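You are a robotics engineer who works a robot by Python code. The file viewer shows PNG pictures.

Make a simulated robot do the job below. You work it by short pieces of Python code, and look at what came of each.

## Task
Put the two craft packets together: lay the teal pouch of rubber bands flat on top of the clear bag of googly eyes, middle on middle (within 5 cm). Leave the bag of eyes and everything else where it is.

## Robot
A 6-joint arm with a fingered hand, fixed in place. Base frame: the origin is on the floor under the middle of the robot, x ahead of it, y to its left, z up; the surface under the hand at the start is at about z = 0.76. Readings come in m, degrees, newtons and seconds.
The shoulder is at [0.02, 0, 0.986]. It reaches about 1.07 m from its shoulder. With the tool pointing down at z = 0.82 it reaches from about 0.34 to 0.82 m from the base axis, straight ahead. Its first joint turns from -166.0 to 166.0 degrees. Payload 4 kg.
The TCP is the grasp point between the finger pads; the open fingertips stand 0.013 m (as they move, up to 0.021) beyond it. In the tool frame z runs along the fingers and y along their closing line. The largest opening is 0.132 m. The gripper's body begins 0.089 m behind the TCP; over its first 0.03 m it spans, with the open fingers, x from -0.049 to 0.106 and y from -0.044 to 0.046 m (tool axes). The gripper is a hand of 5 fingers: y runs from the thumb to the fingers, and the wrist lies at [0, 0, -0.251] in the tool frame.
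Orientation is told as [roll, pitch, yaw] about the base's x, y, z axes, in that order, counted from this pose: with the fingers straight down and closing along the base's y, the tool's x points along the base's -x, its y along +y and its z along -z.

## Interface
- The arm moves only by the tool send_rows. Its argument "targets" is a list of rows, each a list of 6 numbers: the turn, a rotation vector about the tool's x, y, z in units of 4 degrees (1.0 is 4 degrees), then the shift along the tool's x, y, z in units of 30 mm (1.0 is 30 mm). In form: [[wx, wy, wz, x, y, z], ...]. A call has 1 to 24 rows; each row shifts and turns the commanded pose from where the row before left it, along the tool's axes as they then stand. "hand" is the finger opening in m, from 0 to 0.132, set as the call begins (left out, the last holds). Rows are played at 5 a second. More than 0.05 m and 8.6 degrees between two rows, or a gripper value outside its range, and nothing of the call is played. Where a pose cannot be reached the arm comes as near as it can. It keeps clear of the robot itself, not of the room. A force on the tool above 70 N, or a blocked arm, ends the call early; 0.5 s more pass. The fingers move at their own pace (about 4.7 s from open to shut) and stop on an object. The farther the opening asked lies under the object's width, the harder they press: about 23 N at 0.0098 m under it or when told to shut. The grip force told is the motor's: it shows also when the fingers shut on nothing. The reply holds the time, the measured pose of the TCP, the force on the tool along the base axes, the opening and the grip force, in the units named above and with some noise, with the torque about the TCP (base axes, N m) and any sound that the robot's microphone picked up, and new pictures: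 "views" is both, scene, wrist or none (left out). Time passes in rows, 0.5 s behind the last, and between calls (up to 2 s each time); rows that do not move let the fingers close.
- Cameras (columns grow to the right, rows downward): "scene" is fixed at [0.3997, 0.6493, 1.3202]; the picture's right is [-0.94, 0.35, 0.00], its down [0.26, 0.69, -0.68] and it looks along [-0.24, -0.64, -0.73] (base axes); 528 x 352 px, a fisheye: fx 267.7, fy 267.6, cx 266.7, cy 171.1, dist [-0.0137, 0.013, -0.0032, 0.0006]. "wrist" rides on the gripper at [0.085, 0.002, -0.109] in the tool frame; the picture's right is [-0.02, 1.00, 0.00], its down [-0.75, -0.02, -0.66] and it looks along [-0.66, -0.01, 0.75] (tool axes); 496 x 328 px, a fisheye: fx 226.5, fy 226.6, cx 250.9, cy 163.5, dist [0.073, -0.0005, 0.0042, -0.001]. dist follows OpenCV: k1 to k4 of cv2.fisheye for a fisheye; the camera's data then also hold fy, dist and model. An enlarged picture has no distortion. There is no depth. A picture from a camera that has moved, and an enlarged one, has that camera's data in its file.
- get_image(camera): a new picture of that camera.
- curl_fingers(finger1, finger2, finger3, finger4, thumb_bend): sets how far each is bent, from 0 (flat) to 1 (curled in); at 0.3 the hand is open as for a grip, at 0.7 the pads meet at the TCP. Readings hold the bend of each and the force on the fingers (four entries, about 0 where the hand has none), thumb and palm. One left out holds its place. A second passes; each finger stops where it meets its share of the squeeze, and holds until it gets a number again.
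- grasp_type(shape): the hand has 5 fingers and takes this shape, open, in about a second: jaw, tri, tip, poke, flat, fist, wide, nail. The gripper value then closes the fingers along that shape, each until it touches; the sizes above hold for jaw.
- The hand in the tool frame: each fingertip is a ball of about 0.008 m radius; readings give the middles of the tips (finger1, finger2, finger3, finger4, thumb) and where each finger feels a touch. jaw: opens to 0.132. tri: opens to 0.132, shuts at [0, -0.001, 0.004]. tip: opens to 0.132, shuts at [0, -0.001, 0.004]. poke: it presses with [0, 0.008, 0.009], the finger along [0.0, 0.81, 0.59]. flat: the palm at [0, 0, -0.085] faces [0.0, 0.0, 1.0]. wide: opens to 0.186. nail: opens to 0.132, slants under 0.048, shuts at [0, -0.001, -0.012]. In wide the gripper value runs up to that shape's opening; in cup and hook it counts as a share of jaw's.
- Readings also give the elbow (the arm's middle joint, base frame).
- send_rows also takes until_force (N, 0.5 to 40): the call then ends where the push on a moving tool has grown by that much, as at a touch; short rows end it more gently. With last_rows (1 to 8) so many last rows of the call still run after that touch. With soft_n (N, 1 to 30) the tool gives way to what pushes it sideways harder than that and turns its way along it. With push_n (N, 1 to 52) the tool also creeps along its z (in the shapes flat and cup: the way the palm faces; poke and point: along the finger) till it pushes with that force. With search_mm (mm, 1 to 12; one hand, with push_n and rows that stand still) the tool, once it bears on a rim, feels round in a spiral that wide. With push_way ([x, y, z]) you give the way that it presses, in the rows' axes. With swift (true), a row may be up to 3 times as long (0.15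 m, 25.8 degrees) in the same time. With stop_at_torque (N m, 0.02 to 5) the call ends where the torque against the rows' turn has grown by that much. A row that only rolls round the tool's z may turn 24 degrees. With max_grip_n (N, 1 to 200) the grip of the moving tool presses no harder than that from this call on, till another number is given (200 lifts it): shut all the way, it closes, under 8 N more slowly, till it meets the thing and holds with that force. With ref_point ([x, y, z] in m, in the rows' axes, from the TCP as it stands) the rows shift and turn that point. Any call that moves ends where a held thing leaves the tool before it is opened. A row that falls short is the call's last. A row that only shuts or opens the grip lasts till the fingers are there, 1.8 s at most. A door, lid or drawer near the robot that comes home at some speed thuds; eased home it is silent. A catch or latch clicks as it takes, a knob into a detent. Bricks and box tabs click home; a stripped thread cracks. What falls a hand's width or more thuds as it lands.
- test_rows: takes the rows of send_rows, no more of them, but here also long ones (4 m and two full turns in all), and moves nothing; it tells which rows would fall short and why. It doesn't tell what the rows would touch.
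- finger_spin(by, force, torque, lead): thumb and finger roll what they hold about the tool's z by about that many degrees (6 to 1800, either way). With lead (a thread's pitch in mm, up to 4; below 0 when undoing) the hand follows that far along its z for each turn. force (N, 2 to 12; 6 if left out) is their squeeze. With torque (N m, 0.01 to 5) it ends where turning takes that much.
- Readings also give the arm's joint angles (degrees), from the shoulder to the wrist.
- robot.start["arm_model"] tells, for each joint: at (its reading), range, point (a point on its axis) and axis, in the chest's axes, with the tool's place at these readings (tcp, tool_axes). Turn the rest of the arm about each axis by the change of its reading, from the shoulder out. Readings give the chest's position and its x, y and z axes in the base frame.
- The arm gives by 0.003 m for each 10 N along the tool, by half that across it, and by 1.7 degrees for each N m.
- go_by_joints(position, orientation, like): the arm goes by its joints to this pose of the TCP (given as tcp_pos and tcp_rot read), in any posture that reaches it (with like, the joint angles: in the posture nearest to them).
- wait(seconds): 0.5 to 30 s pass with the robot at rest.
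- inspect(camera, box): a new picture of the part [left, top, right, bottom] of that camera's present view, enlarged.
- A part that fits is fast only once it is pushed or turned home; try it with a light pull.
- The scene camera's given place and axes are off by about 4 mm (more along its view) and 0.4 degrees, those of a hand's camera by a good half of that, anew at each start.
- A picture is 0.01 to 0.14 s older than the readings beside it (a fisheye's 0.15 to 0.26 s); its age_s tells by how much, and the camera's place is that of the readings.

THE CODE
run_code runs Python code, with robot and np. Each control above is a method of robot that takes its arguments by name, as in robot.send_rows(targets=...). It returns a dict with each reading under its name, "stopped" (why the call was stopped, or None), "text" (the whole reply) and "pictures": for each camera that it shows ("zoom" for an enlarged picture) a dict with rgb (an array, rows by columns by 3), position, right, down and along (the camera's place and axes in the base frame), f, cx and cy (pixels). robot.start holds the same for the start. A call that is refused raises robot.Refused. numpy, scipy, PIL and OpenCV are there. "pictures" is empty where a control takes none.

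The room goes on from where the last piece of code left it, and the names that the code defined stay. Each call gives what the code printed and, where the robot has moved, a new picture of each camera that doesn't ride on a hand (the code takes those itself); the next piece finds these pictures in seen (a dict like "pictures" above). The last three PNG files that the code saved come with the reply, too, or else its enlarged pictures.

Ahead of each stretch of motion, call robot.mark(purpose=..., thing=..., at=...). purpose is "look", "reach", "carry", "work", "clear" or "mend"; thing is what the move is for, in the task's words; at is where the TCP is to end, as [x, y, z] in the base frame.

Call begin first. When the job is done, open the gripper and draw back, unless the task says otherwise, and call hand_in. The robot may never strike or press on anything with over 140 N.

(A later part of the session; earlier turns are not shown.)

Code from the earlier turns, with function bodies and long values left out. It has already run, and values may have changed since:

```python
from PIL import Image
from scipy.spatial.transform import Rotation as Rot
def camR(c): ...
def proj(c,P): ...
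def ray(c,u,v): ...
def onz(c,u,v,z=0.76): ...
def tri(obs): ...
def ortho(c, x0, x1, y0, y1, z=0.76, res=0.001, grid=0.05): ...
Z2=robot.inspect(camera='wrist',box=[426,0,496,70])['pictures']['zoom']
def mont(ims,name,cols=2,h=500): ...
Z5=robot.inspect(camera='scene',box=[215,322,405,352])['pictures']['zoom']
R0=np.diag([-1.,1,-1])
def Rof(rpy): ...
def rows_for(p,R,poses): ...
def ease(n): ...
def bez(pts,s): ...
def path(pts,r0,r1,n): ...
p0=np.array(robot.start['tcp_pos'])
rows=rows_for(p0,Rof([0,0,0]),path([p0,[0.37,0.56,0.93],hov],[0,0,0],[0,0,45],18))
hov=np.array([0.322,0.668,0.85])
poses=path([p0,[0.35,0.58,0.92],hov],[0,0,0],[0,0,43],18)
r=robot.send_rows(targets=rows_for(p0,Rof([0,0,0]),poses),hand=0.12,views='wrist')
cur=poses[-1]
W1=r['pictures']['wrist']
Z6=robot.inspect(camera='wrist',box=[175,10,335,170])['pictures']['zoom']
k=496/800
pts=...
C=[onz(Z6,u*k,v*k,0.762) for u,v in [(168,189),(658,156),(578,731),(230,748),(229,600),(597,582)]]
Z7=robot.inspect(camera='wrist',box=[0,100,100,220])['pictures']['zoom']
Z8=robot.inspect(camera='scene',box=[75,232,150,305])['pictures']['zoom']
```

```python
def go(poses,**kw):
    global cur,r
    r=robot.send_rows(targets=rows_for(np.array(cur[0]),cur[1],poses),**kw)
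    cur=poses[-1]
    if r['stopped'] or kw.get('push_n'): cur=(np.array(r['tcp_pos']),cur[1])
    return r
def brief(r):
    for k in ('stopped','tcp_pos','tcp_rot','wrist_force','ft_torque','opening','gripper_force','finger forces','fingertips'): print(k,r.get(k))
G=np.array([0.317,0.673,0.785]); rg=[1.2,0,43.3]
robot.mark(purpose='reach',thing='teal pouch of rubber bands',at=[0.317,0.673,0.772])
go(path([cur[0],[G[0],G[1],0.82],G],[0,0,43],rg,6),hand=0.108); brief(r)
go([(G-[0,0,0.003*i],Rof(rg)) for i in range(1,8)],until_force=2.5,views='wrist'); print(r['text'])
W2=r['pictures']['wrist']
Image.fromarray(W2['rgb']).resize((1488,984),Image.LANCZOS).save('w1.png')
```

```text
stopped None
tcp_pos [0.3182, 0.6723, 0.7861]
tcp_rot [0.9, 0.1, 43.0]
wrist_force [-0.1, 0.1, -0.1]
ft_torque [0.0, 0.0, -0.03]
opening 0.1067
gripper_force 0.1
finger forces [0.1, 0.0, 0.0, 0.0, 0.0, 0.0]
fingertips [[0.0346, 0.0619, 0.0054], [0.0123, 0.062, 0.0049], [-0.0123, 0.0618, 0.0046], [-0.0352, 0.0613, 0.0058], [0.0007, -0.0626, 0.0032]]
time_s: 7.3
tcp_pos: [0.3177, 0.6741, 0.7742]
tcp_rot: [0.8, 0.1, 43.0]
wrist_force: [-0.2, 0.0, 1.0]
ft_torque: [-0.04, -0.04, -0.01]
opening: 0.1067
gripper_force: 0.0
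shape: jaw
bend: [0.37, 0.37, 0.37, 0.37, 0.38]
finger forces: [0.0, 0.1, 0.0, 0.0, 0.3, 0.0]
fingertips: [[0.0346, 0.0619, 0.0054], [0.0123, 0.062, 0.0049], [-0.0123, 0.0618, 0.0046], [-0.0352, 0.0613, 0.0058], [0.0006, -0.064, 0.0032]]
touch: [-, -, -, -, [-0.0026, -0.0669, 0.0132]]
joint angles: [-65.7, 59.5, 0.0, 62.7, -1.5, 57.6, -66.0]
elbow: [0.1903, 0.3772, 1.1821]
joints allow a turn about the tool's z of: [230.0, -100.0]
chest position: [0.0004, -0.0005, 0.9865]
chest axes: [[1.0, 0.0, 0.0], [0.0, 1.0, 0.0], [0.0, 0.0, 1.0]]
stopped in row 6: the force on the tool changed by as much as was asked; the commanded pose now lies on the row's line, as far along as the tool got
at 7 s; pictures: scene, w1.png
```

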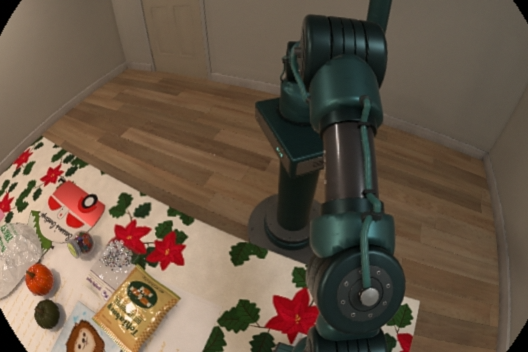

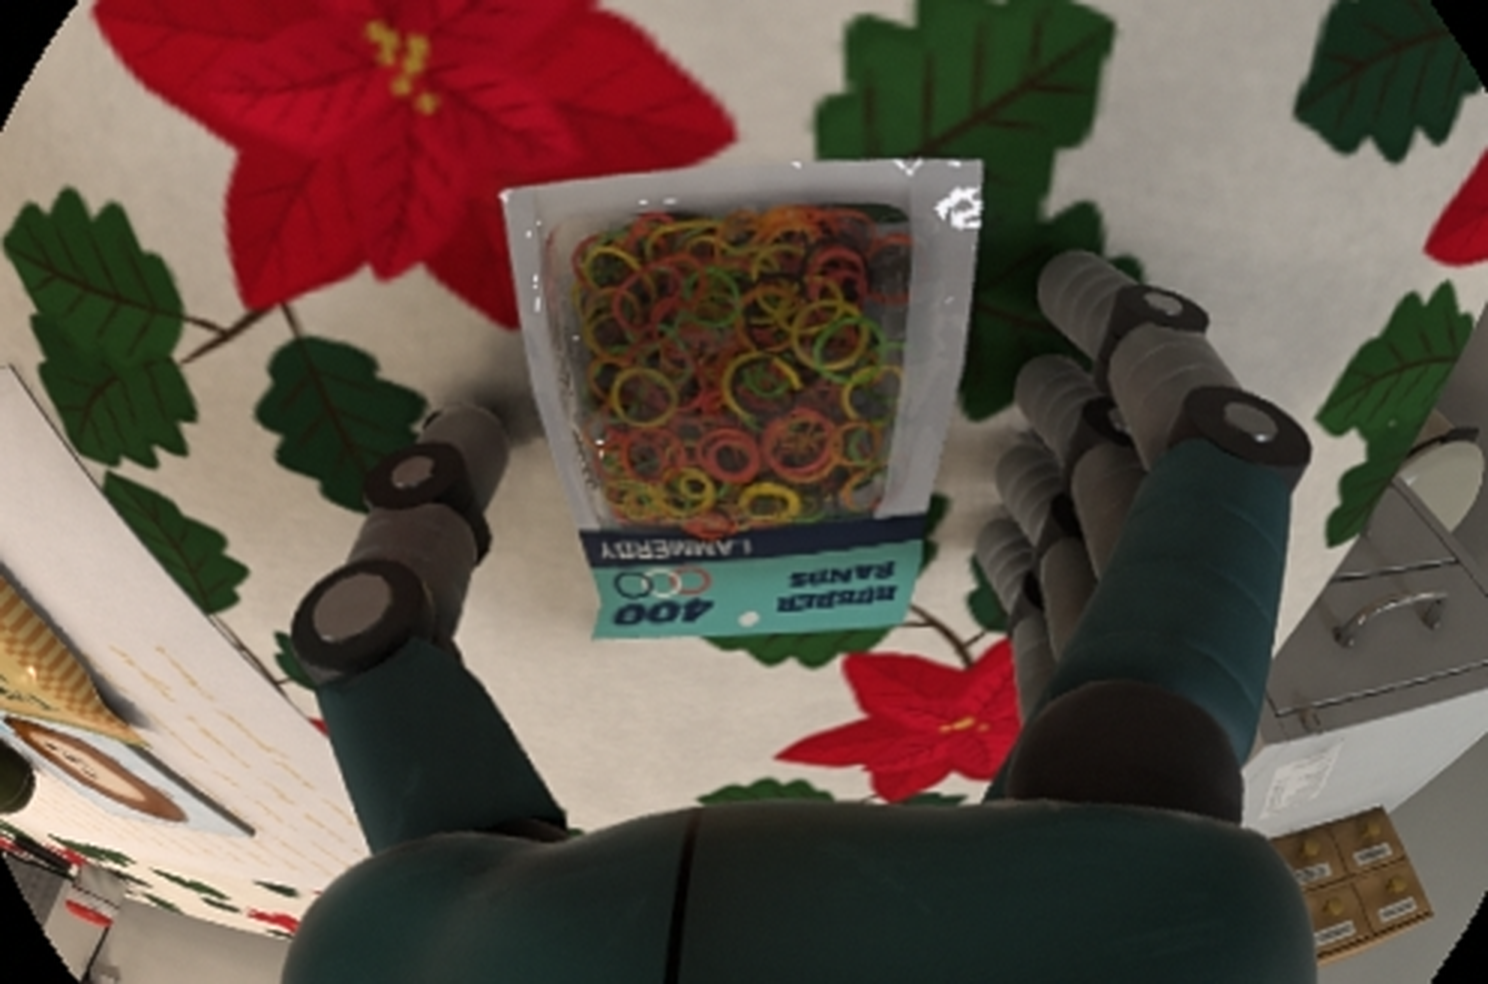

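```python
robot.mark(purpose='reach',thing='teal pouch of rubber bands',at=[0.3177,0.6741,0.774])
go([cur]*5,hand=0.06,max_grip_n=8,push_n=2,views='wrist'); print(r['text'])
W3=r['pictures']['wrist']
Image.fromarray(W3['rgb']).resize((1488,984),Image.LANCZOS).save('w1.png')
Za=robot.inspect(camera='wrist',box=[135,45,375,225])['pictures']['zoom']
Image.fromarray(Za['rgb']).resize((992,992),Image.LANCZOS).save('z1.png')
```

```text
time_s: 9.9
tcp_pos: [0.3182, 0.6742, 0.7752]
tcp_rot: [1.2, -0.1, 43.3]
wrist_force: [-0.2, -0.1, 2.0]
mean force: [-0.08, 0.21, 2.66]
ft_torque: [-0.03, -0.01, 0.01]
opening: 0.0511
gripper_force: 0.4
shape: jaw
bend: [0.57, 0.57, 0.57, 0.57, 0.52]
finger forces: [0.1, 0.1, 0.1, 0.0, 1.1, 0.0]
fingertips: [[0.035, 0.0301, 0.0046], [0.0129, 0.0303, 0.0053], [-0.0118, 0.0291, 0.0053], [-0.0353, 0.0297, 0.0044], [-0.0011, -0.0398, 0.0019]]
touch: [-, -, -, -, [0.0012, -0.0453, 0.0142]]
joint angles: [-65.6, 59.2, 0.0, 63.3, -1.9, 57.0, -66.1]
elbow: [0.1899, 0.3756, 1.1835]
joints allow a turn about the tool's z of: [230.0, -100.0]
chest position: [0.0004, -0.0005, 0.9865]
chest axes: [[1.0, 0.0, 0.0], [0.0, 1.0, 0.0], [0.0, 0.0, 1.0]]
at 11 s; pictures: scene, w1.png, z1.png
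```

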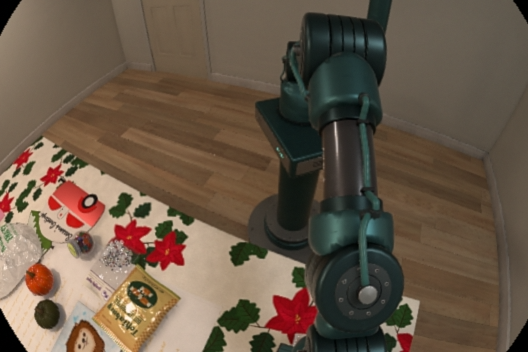

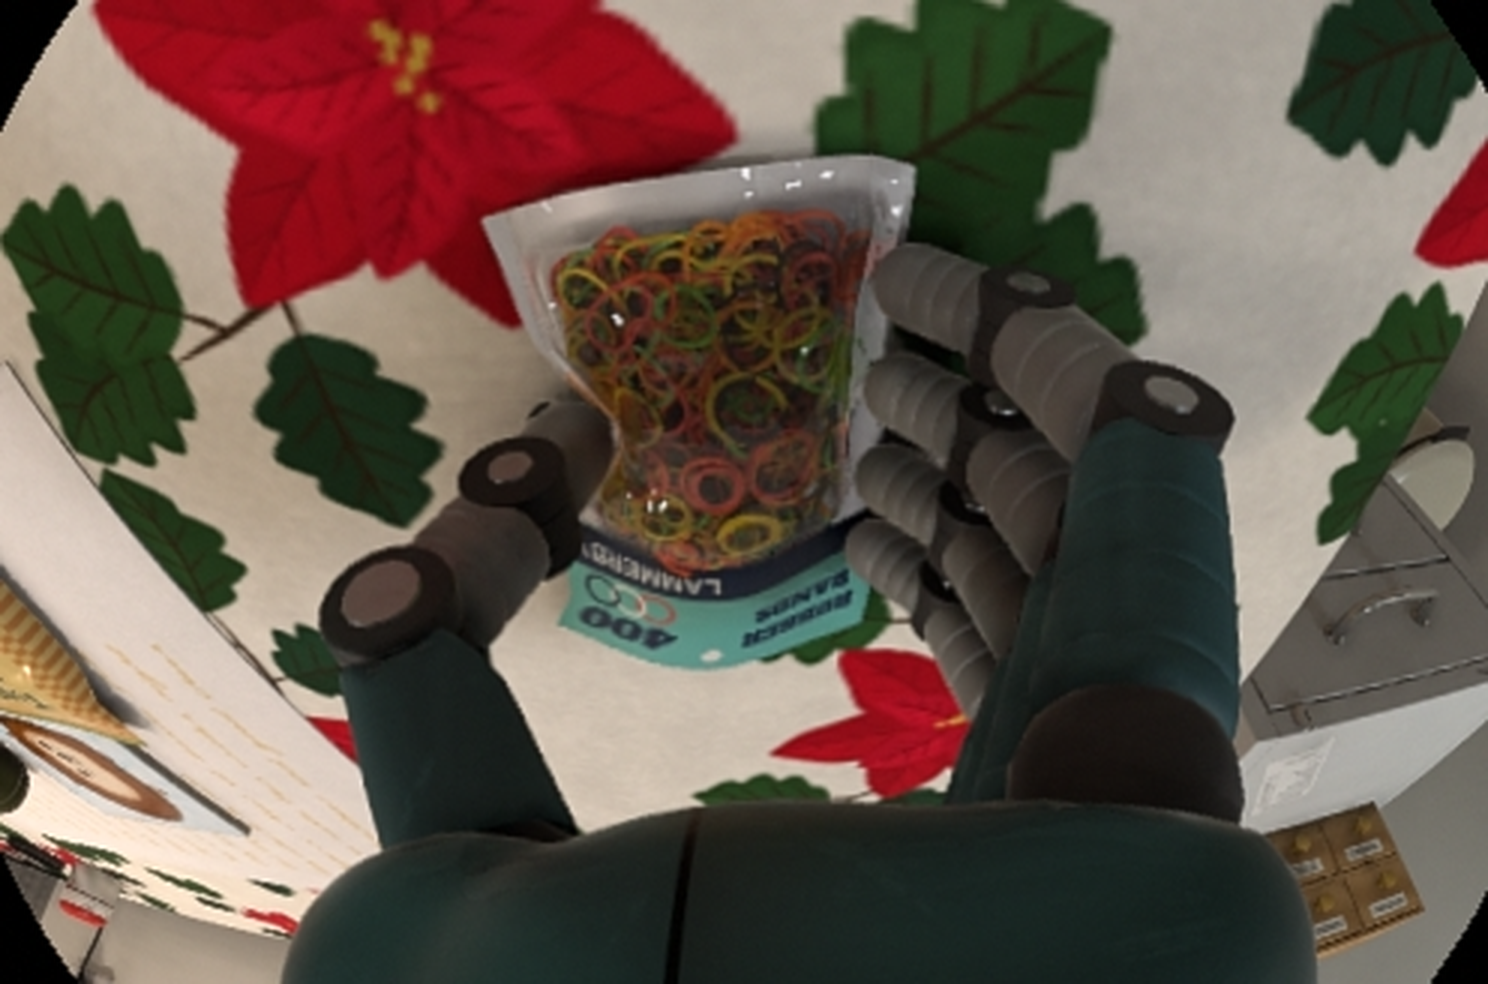

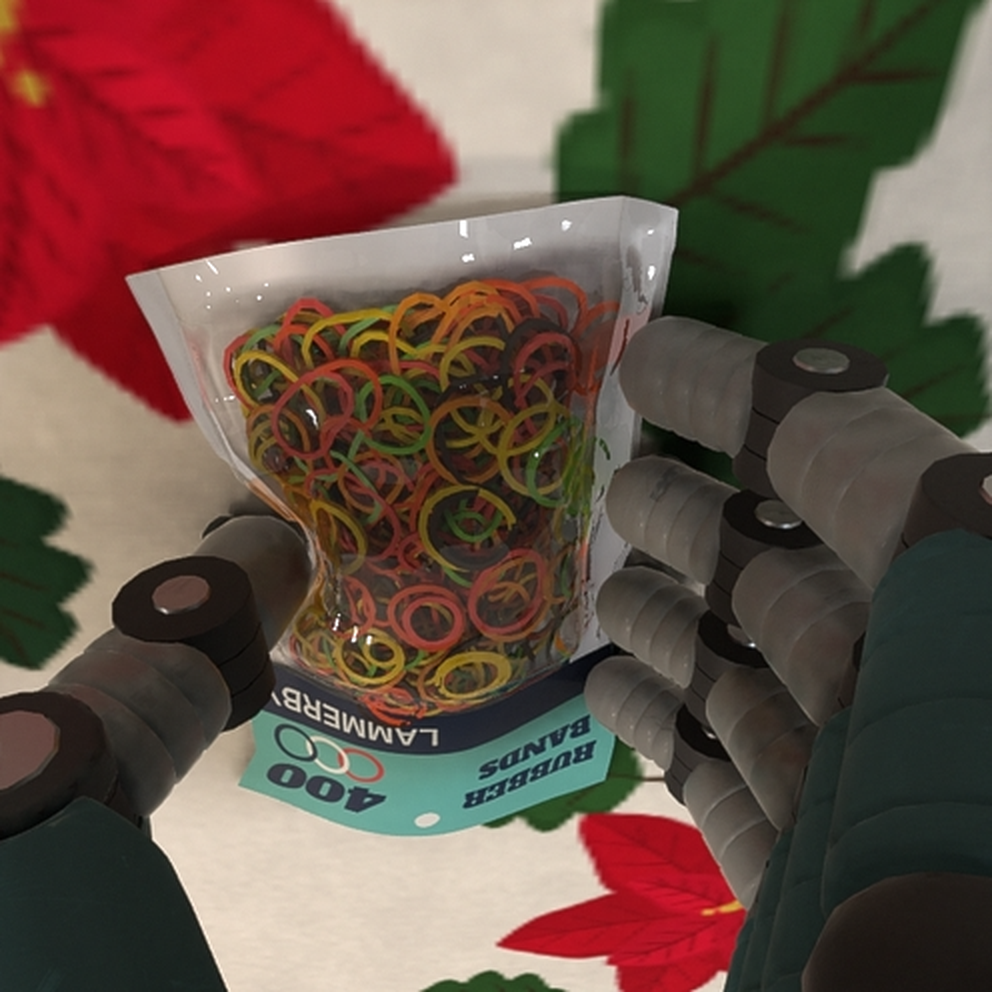

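```python
go([cur]*5,hand=0.025,max_grip_n=6,push_n=2,views='wrist'); print(r['text'])
def look(box=[135,45,375,225]):
    global Za
    Za=robot.inspect(camera='wrist',box=box)['pictures']['zoom']
    Image.fromarray(Za['rgb']).resize((992,992),Image.LANCZOS).save('z1.png')
look()
```

```text
time_s: 14.9
tcp_pos: [0.318, 0.674, 0.7748]
tcp_rot: [1.2, -0.1, 43.3]
wrist_force: [-0.2, 0.2, 1.6]
mean force: [-0.13, 0.05, 1.9]
ft_torque: [-0.01, 0.02, 0.02]
opening: 0.0314
gripper_force: 6.4
shape: jaw
bend: [0.63, 0.63, 0.63, 0.63, 0.59]
finger forces: [0.0, 0.1, 0.0, 0.0, 0.9, 0.0]
fingertips: [[0.0359, 0.0203, 0.0049], [0.012, 0.0195, 0.0054], [-0.0116, 0.02, 0.0055], [-0.0346, 0.0188, 0.0052], [0.0, -0.0281, 0.0024]]
touch: [-, -, -, -, [0.0016, -0.0309, 0.0142]]
joint angles: [-65.6, 59.2, 0.0, 63.4, -2.0, 56.9, -66.1]
elbow: [0.1899, 0.3756, 1.1835]
joints allow a turn about the tool's z of: [230.0, -100.0]
chest position: [0.0004, -0.0005, 0.9865]
chest axes: [[1.0, 0.0, 0.0], [0.0, 1.0, 0.0], [0.0, 0.0, 1.0]]
at 16 s; pictures: scene, z1.png
```

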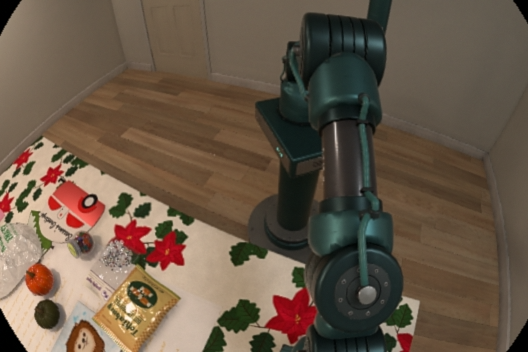

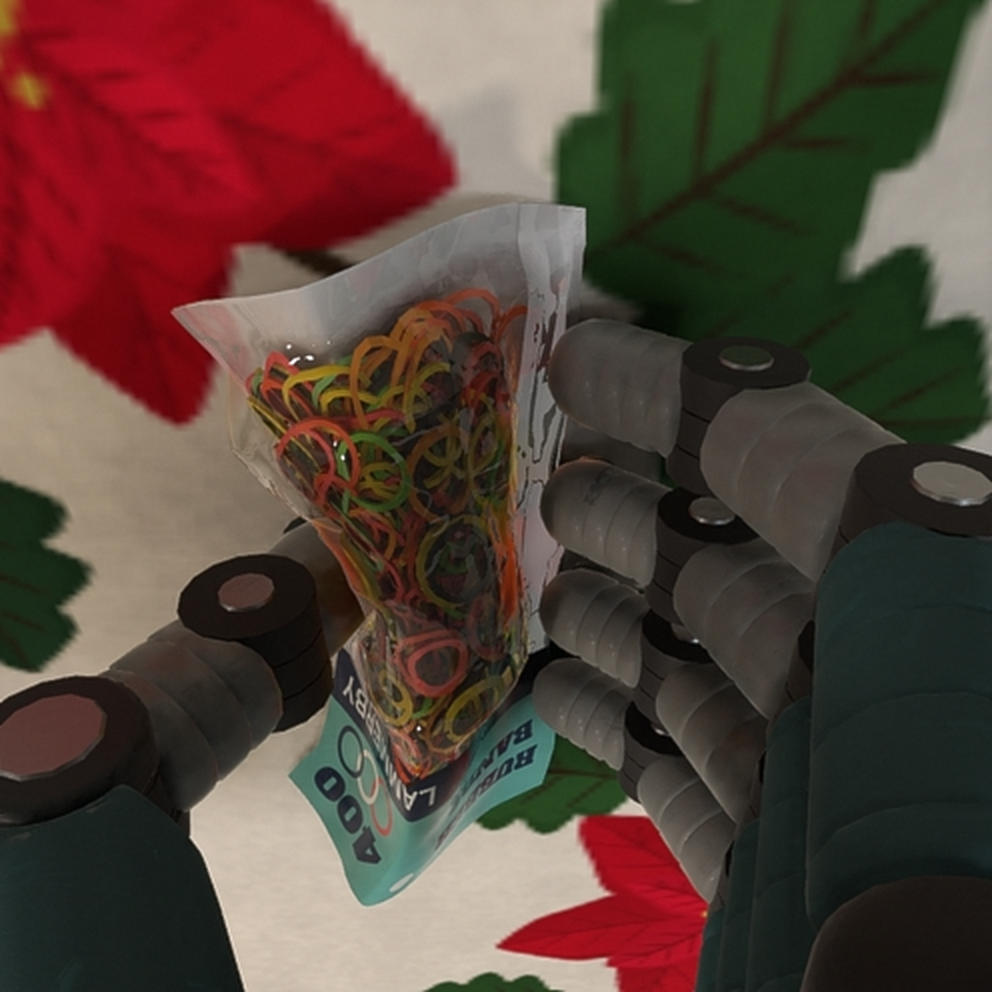

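```python
robot.mark(purpose='carry',thing='teal pouch of rubber bands',at=[0.68,0.333,0.785])
pg=np.array(cur[0])
go(path([pg,pg+[0,0,0.06]],rg,rg,9),views='wrist'); print(r['text'])
W4=r['pictures']['wrist']
Image.fromarray(W4['rgb']).resize((1488,984),Image.LANCZOS).save('w1.png')
look()
```

```text
time_s: 17.9
tcp_pos: [0.3177, 0.6715, 0.8296]
tcp_rot: [1.2, -0.1, 43.3]
wrist_force: [0.0, 0.1, 0.9]
ft_torque: [0.0, -0.04, 0.0]
opening: 0.0261
gripper_force: 0.1
shape: jaw
bend: [0.63, 0.63, 0.63, 0.63, 0.62]
finger forces: [0.0, 0.1, 0.1, 0.0, 0.0, 0.0]
fingertips: [[0.0359, 0.0203, 0.0049], [0.0119, 0.0211, 0.005], [-0.0116, 0.02, 0.0055], [-0.0346, 0.02, 0.0053], [0.0001, -0.0232, 0.0035]]
joint angles: [-65.5, 55.7, 0.0, 61.6, -2.3, 62.1, -65.8]
elbow: [0.1836, 0.3616, 1.2121]
joints allow a turn about the tool's z of: [230.0, -100.0]
chest position: [0.0004, -0.0005, 0.9865]
chest axes: [[1.0, 0.0, 0.0], [0.0, 1.0, 0.0], [0.0, 0.0, 1.0]]
stopped in row 8: the held thing left the tool; the commanded pose is now the measured one
at 19 s; pictures: scene, w1.png, z1.png
```

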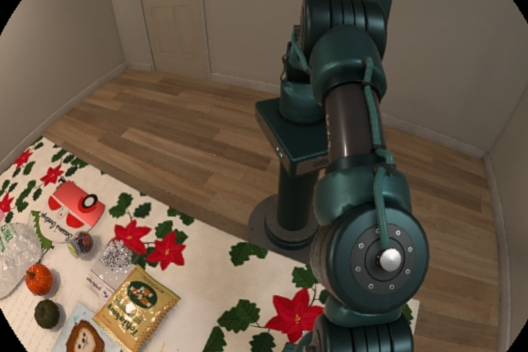

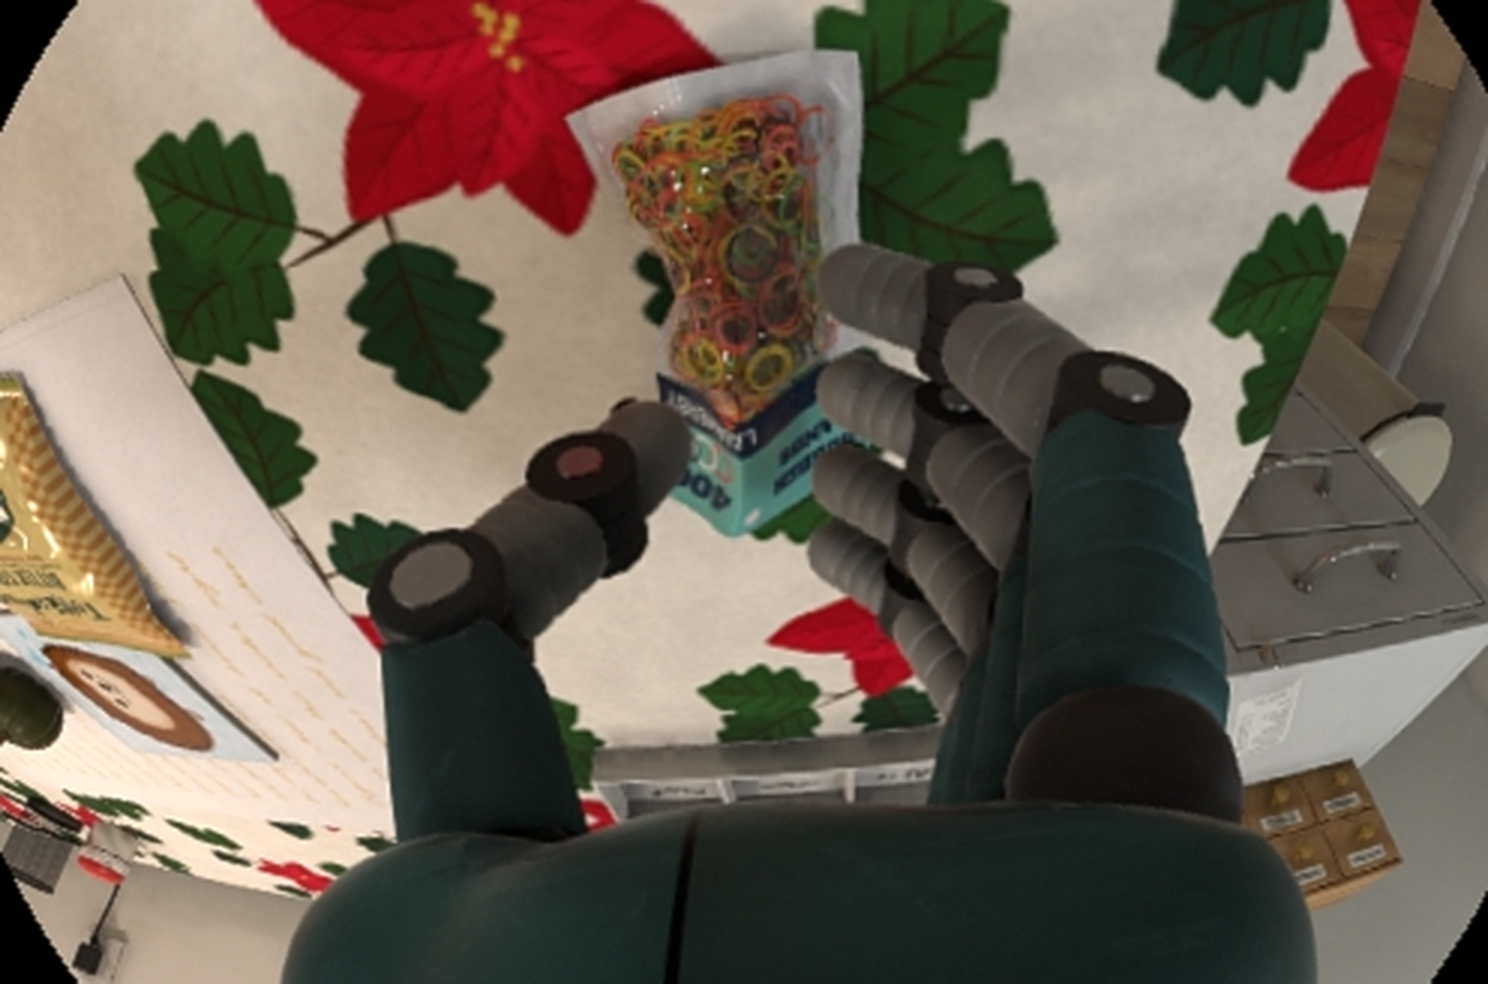

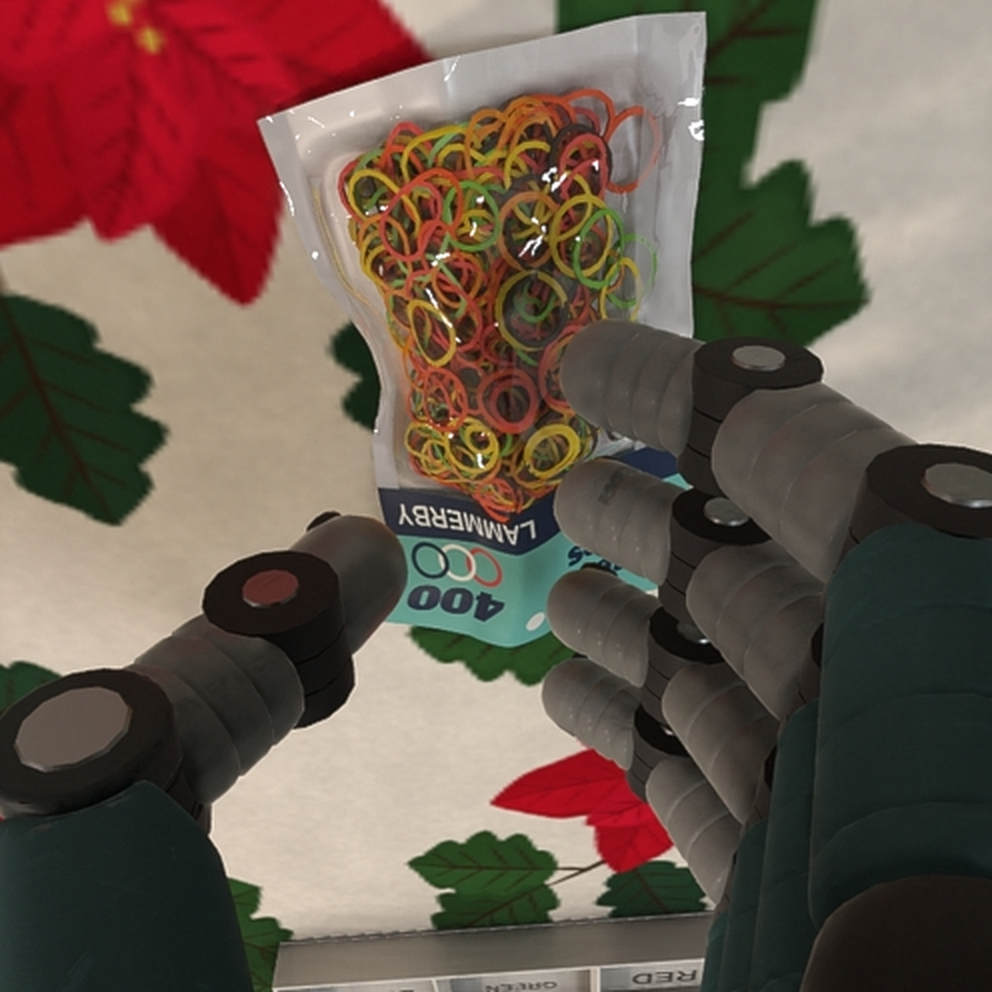

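```python
W5=robot.get_image(camera='wrist')['pictures']['wrist']
Image.fromarray(W5['rgb']).resize((1488,984),Image.LANCZOS).save('w1.png')
Zb=robot.inspect(camera='wrist',box=[165,15,335,185])['pictures']['zoom']
mont([Zb,ortho(Zb,0.2,0.45,0.55,0.8,z=0.762,res=0.0004)],'m.png',h=800)
```

```text
at 19 s; pictures: w1.png, m.png
```

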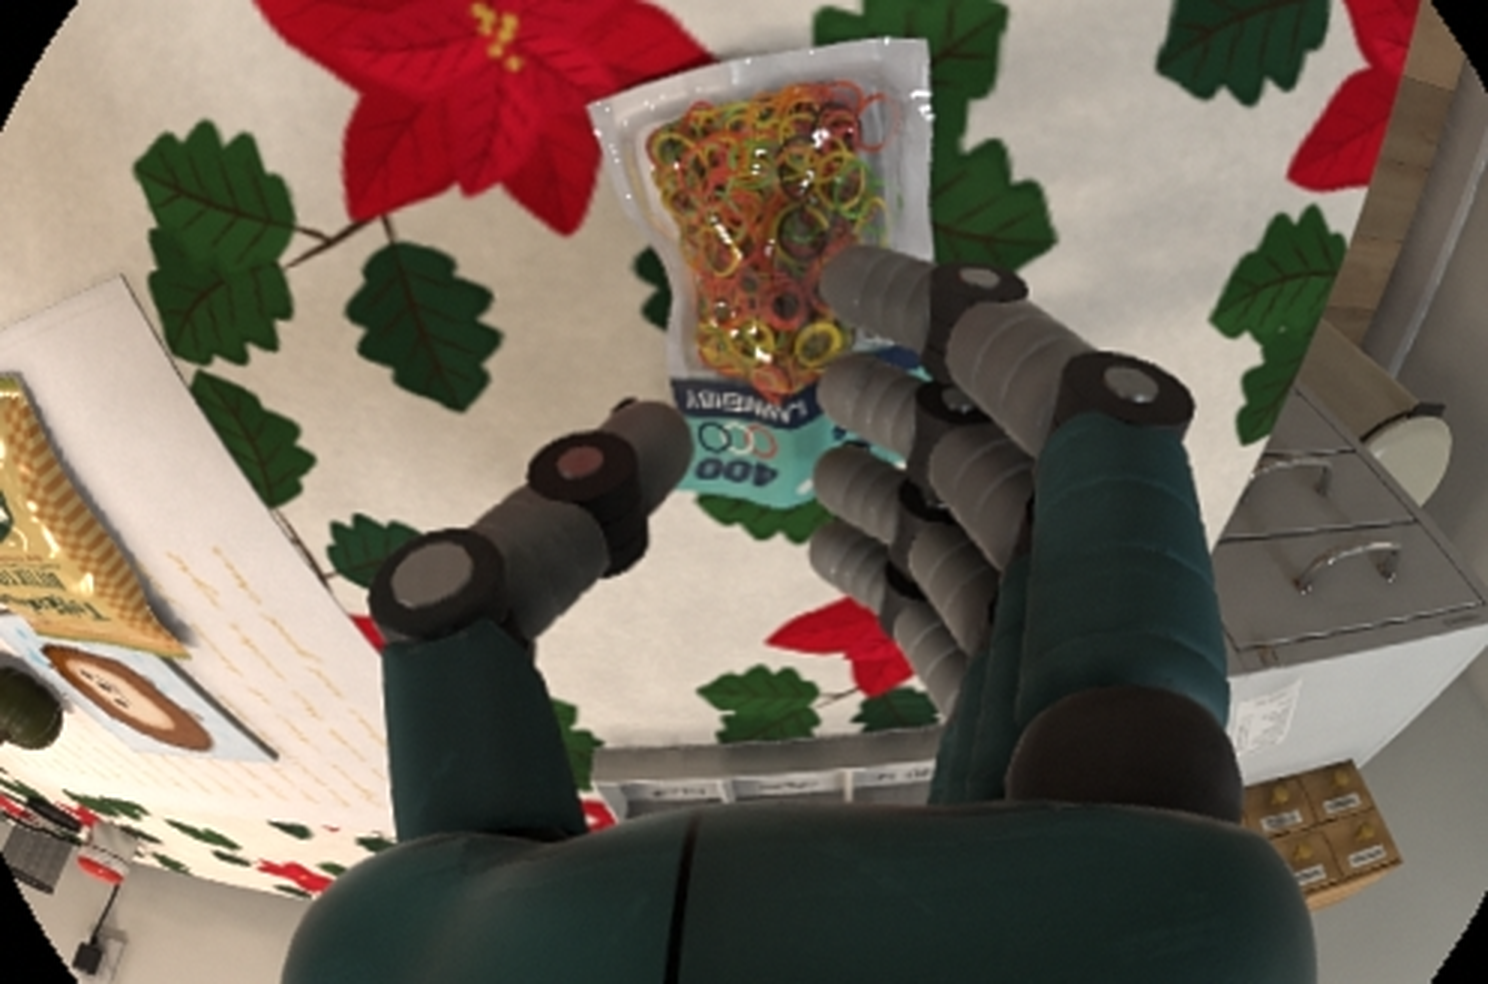

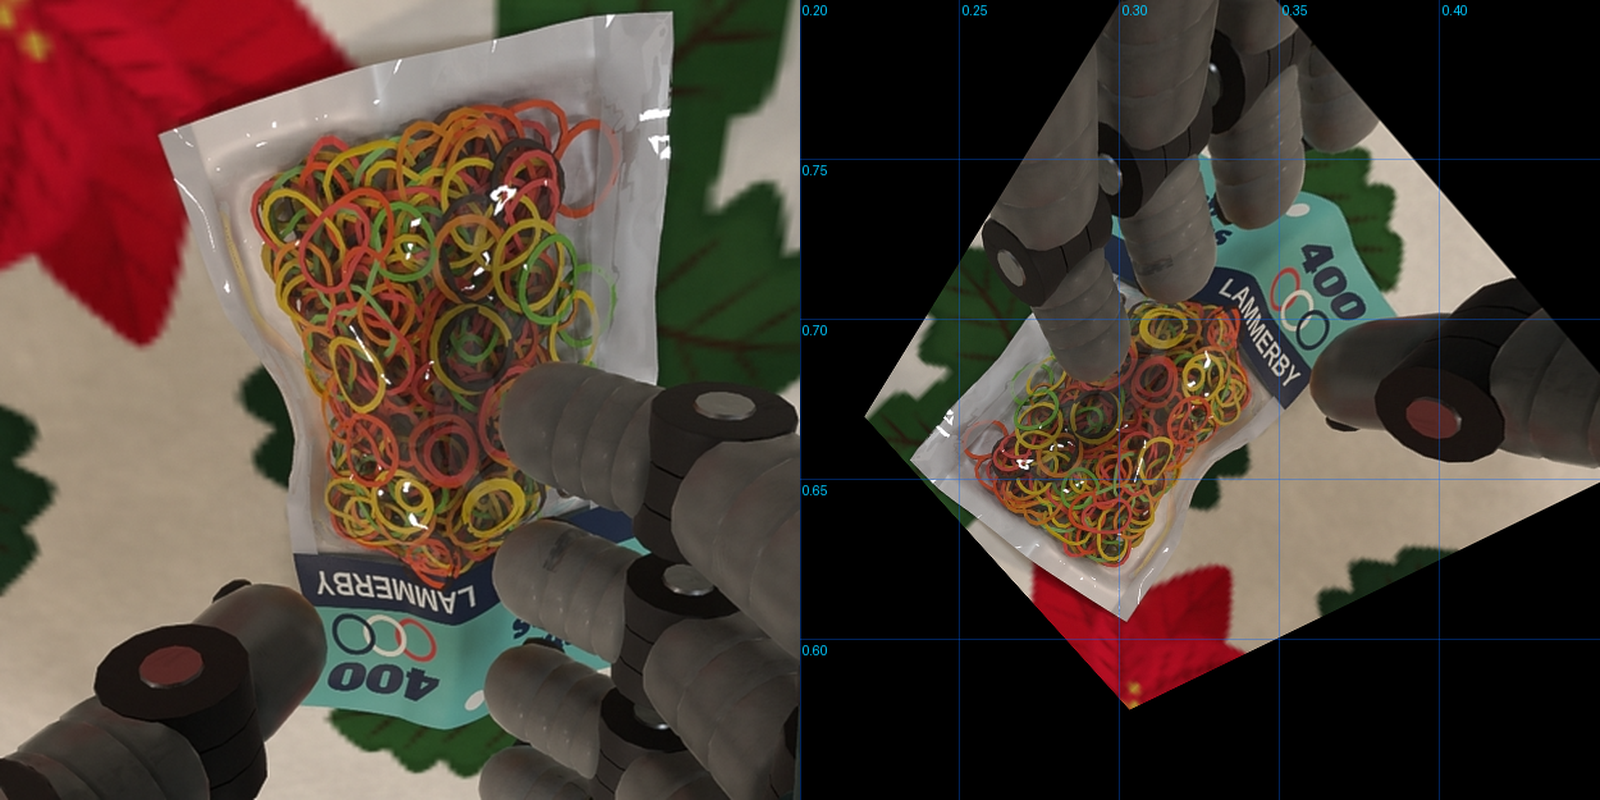

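```python
C=np.array([onz(Zb,u*k,v*k,0.762) for u,v in [(160,134),(673,11),(657,380),(297,420),(294,553),(660,290)]])
print(C.round(4))
yaw=49.
u_=np.array([np.cos(np.radians(yaw)),np.sin(np.radians(yaw)),0]); v_=np.array([-u_[1],u_[0],0])
G=np.array([0.301,0.668,0.784]); print(((C-G)@u_).round(3),((C-G)@v_).round(3))
rg2=[0.4,0,yaw]
robot.mark(purpose='mend',thing='teal pouch of rubber bands',at=[0.301,0.668,0.774])
p=np.array(cur[0]); n=14
poses=[]
for i in range(1,n+1):
    t=i/n; s=t*t*(3-2*t); tz=t**1.8; sz=tz*tz*(3-2*tz)
    q=p+(G-p)*s; q[2]=p[2]+(G[2]-p[2])*sz
    poses.append((q,Rof(np.array(rg)*(1-s)+np.array(rg2)*s)))
go(poses,hand=0.1); brief(r)
go([(G-[0,0,0.002*i],Rof(rg2)) for i in range(1,9)],until_force=2.5,views='wrist'); print(r['text'])
look()
```

```text
[[0.3016 0.6062 0.762 ]
 [0.234  0.6566 0.762 ]
 [0.2718 0.702  0.762 ]
 [0.3259 0.6537 0.762 ]
 [0.3512 0.6724 0.762 ]
 [0.2609 0.6887 0.762 ]]
[-0.046 -0.053  0.006  0.006  0.036 -0.011] [-0.041  0.043  0.044 -0.028 -0.035  0.044]
stopped None
tcp_pos [0.3005, 0.6707, 0.7839]
tcp_rot [0.6, 0.0, 49.2]
wrist_force [0.2, 0.2, -0.6]
ft_torque [0.02, -0.01, 0.01]
opening 0.0992
gripper_force 0.2
finger forces [0.1, 0.0, 0.1, 0.0, 0.0, 0.1]
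fingertips [[0.0348, 0.0582, 0.0065], [0.0123, 0.0583, 0.0057], [-0.0128, 0.0576, 0.005], [-0.0357, 0.0574, 0.004], [-0.0001, -0.0599, 0.0022]]
time_s: 24.1
tcp_pos: [0.3011, 0.6709, 0.7747]
tcp_rot: [0.6, -0.1, 49.2]
wrist_force: [-0.1, 0.3, -0.3]
ft_torque: [-0.03, -0.01, 0.01]
opening: 0.0992
gripper_force: 0.1
shape: jaw
bend: [0.4, 0.4, 0.4, 0.4, 0.4]
finger forces: [0.0, 0.1, 0.0, 0.0, 0.2, 0.0]
fingertips: [[0.0348, 0.0582, 0.0065], [0.0123, 0.0583, 0.0057], [-0.0128, 0.0576, 0.005], [-0.0357, 0.0574, 0.004], [-0.0001, -0.0599, 0.0022]]
joint angles: [-66.9, 58.2, 0.0, 65.8, -1.0, 55.8, -71.5]
elbow: [0.1799, 0.3764, 1.1914]
joints allow a turn about the tool's z of: [240.0, -100.0]
chest position: [0.0004, -0.0005, 0.9865]
chest axes: [[1.0, 0.0, 0.0], [0.0, 1.0, 0.0], [0.0, 0.0, 1.0]]
stopped in row 7: the force on the tool changed by as much as was asked; the commanded pose now lies on the row's line, as far along as the tool got
at 24 s; pictures: scene, z1.png
```

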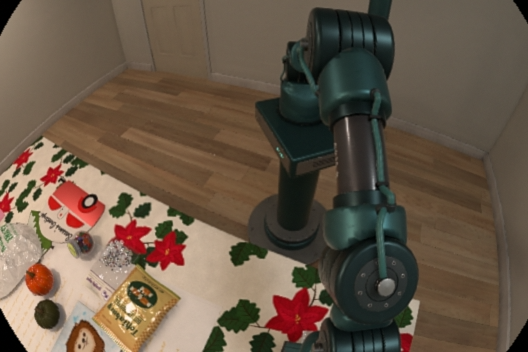

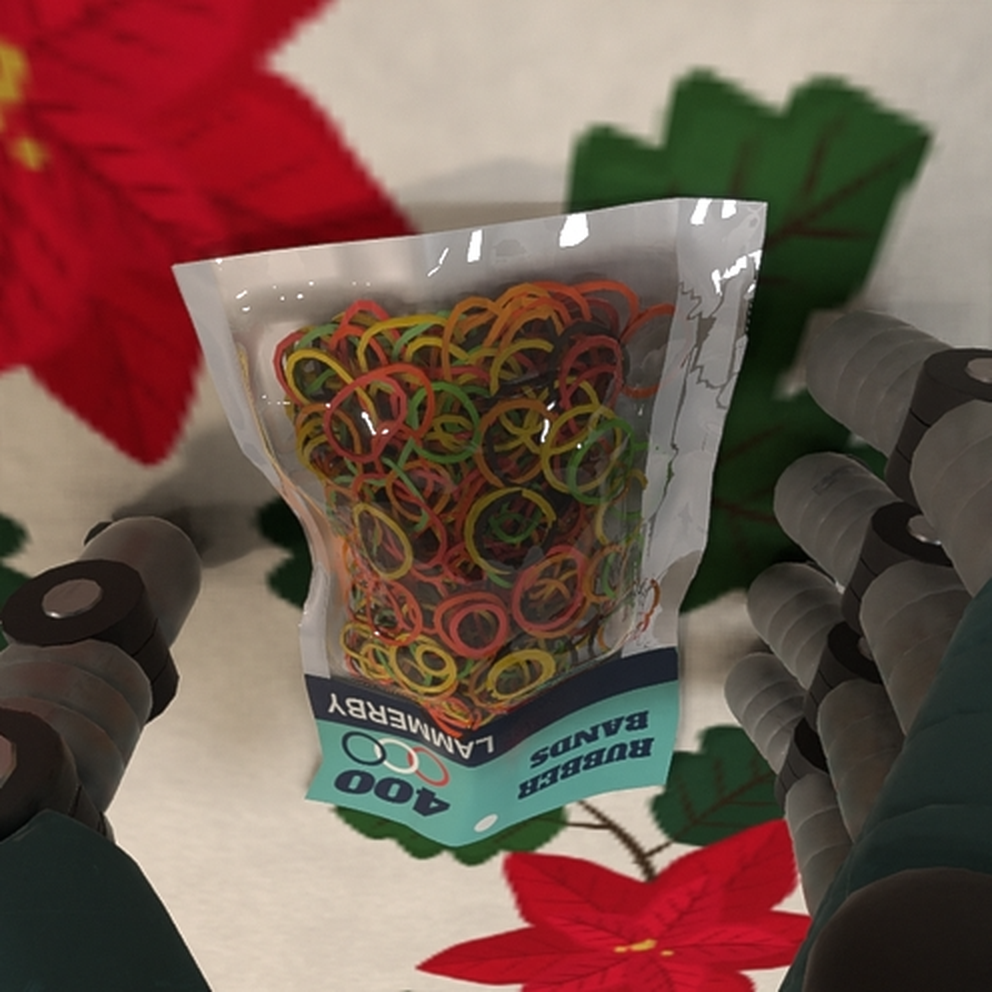

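```python
robot.mark(purpose='mend',thing='teal pouch of rubber bands',at=[0.3011,0.6709,0.7745])
go([cur]*5,hand=0.0,max_grip_n=15,push_n=2,views='wrist'); print(r['text'])
look()
```

```text
time_s: 30.2
tcp_pos: [0.3006, 0.6695, 0.7757]
tcp_rot: [0.5, -0.1, 49.2]
wrist_force: [1.0, -1.1, 2.7]
mean force: [0.63, -0.1, 2.03]
ft_torque: [0.02, 0.01, -0.01]
opening: 0.0
gripper_force: 14.7
shape: jaw
bend: [0.75, 0.71, 0.71, 0.75, 0.68]
finger forces: [0.0, 0.0, 0.4, 0.0, 0.0, 0.1]
fingertips: [[0.0357, -0.0053, 0.004], [0.0124, 0.0039, 0.0062], [-0.0121, 0.0028, 0.007], [-0.0355, -0.0057, 0.0035], [0.0003, -0.0115, 0.0016]]
touch: [-, -, [-0.0105, 0.0024, 0.0154], -, -]
joint angles: [-67.0, 57.9, 0.0, 66.0, -0.8, 55.8, -71.5]
elbow: [0.1756, 0.3709, 1.1916]
joints allow a turn about the tool's z of: [240.0, -100.0]
chest position: [0.0004, -0.0005, 0.9865]
chest axes: [[1.0, 0.0, 0.0], [0.0, 1.0, 0.0], [0.0, 0.0, 1.0]]
at 30 s; pictures: scene, z1.png
```

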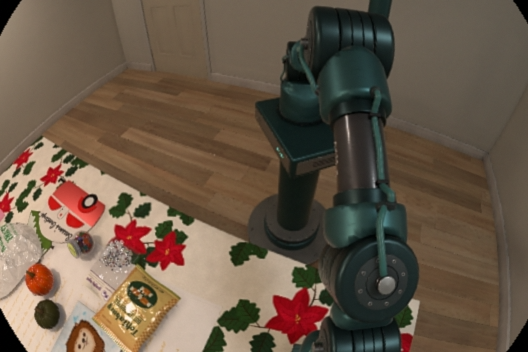

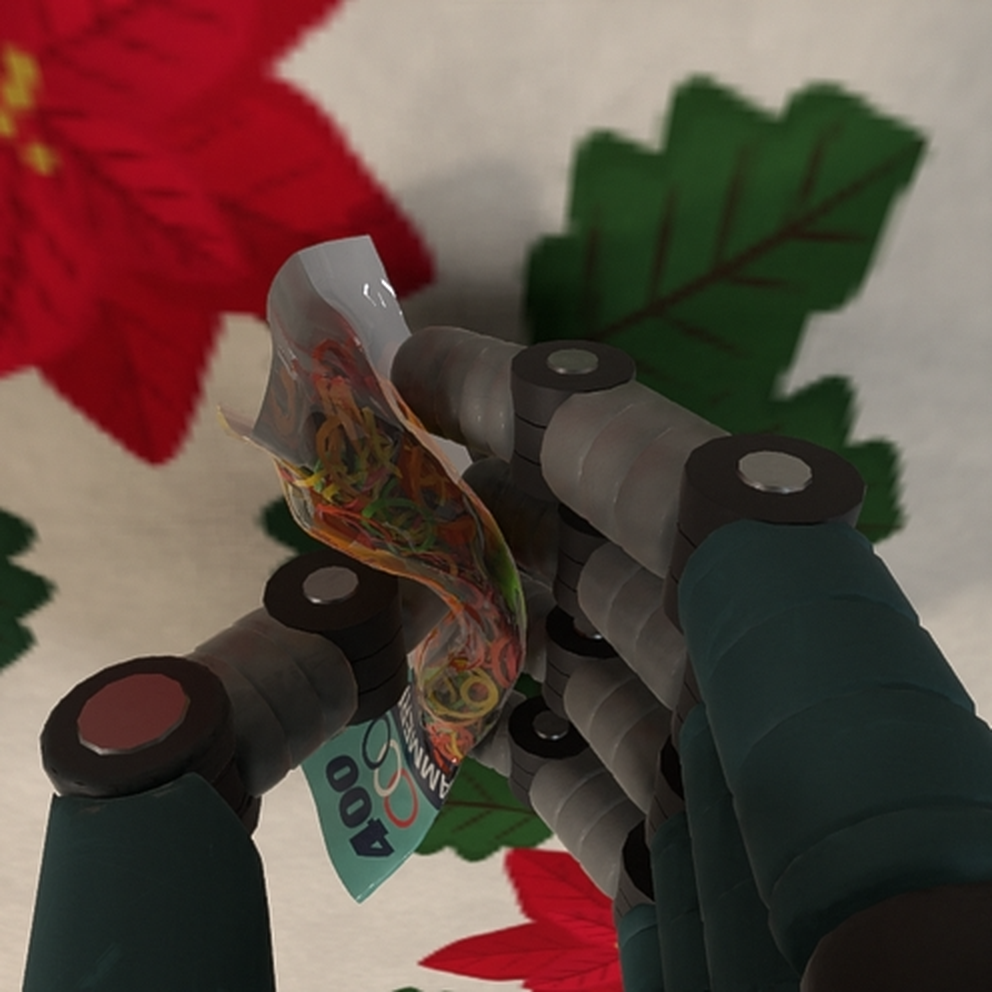

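```python
robot.mark(purpose='carry',thing='teal pouch of rubber bands',at=[0.68,0.333,0.785])
pg=np.array(cur[0])
go(path([pg,pg+[0,0,0.035],pg+[0.005,-0.005,0.05]],rg2,rg2,7),views='wrist'); print(r['text'])
W4=r['pictures']['wrist']
Image.fromarray(W4['rgb']).resize((1488,984),Image.LANCZOS).save('w1.png')
look()
```

```text
time_s: 31.9
tcp_pos: [0.3059, 0.6657, 0.8242]
tcp_rot: [0.5, -0.1, 49.2]
wrist_force: [0.3, -0.1, 0.1]
ft_torque: [0.05, 0.02, 0.0]
opening: 0.0
gripper_force: 14.7
shape: jaw
bend: [0.75, 0.7, 0.7, 0.75, 0.72]
finger forces: [0.0, 0.0, 0.1, 0.0, 0.0, 0.0]
fingertips: [[0.035, -0.0041, 0.0045], [0.0123, 0.0062, 0.008], [-0.0124, 0.0058, 0.0076], [-0.0355, -0.0057, 0.0035], [0.0, -0.0078, -0.0003]]
joint angles: [-66.4, 54.4, 0.0, 65.2, -1.0, 60.1, -71.9]
elbow: [0.1766, 0.3608, 1.2195]
joints allow a turn about the tool's z of: [240.0, -100.0]
chest position: [0.0004, -0.0005, 0.9865]
chest axes: [[1.0, 0.0, 0.0], [0.0, 1.0, 0.0], [0.0, 0.0, 1.0]]
at 32 s; pictures: scene, w1.png, z1.png
```

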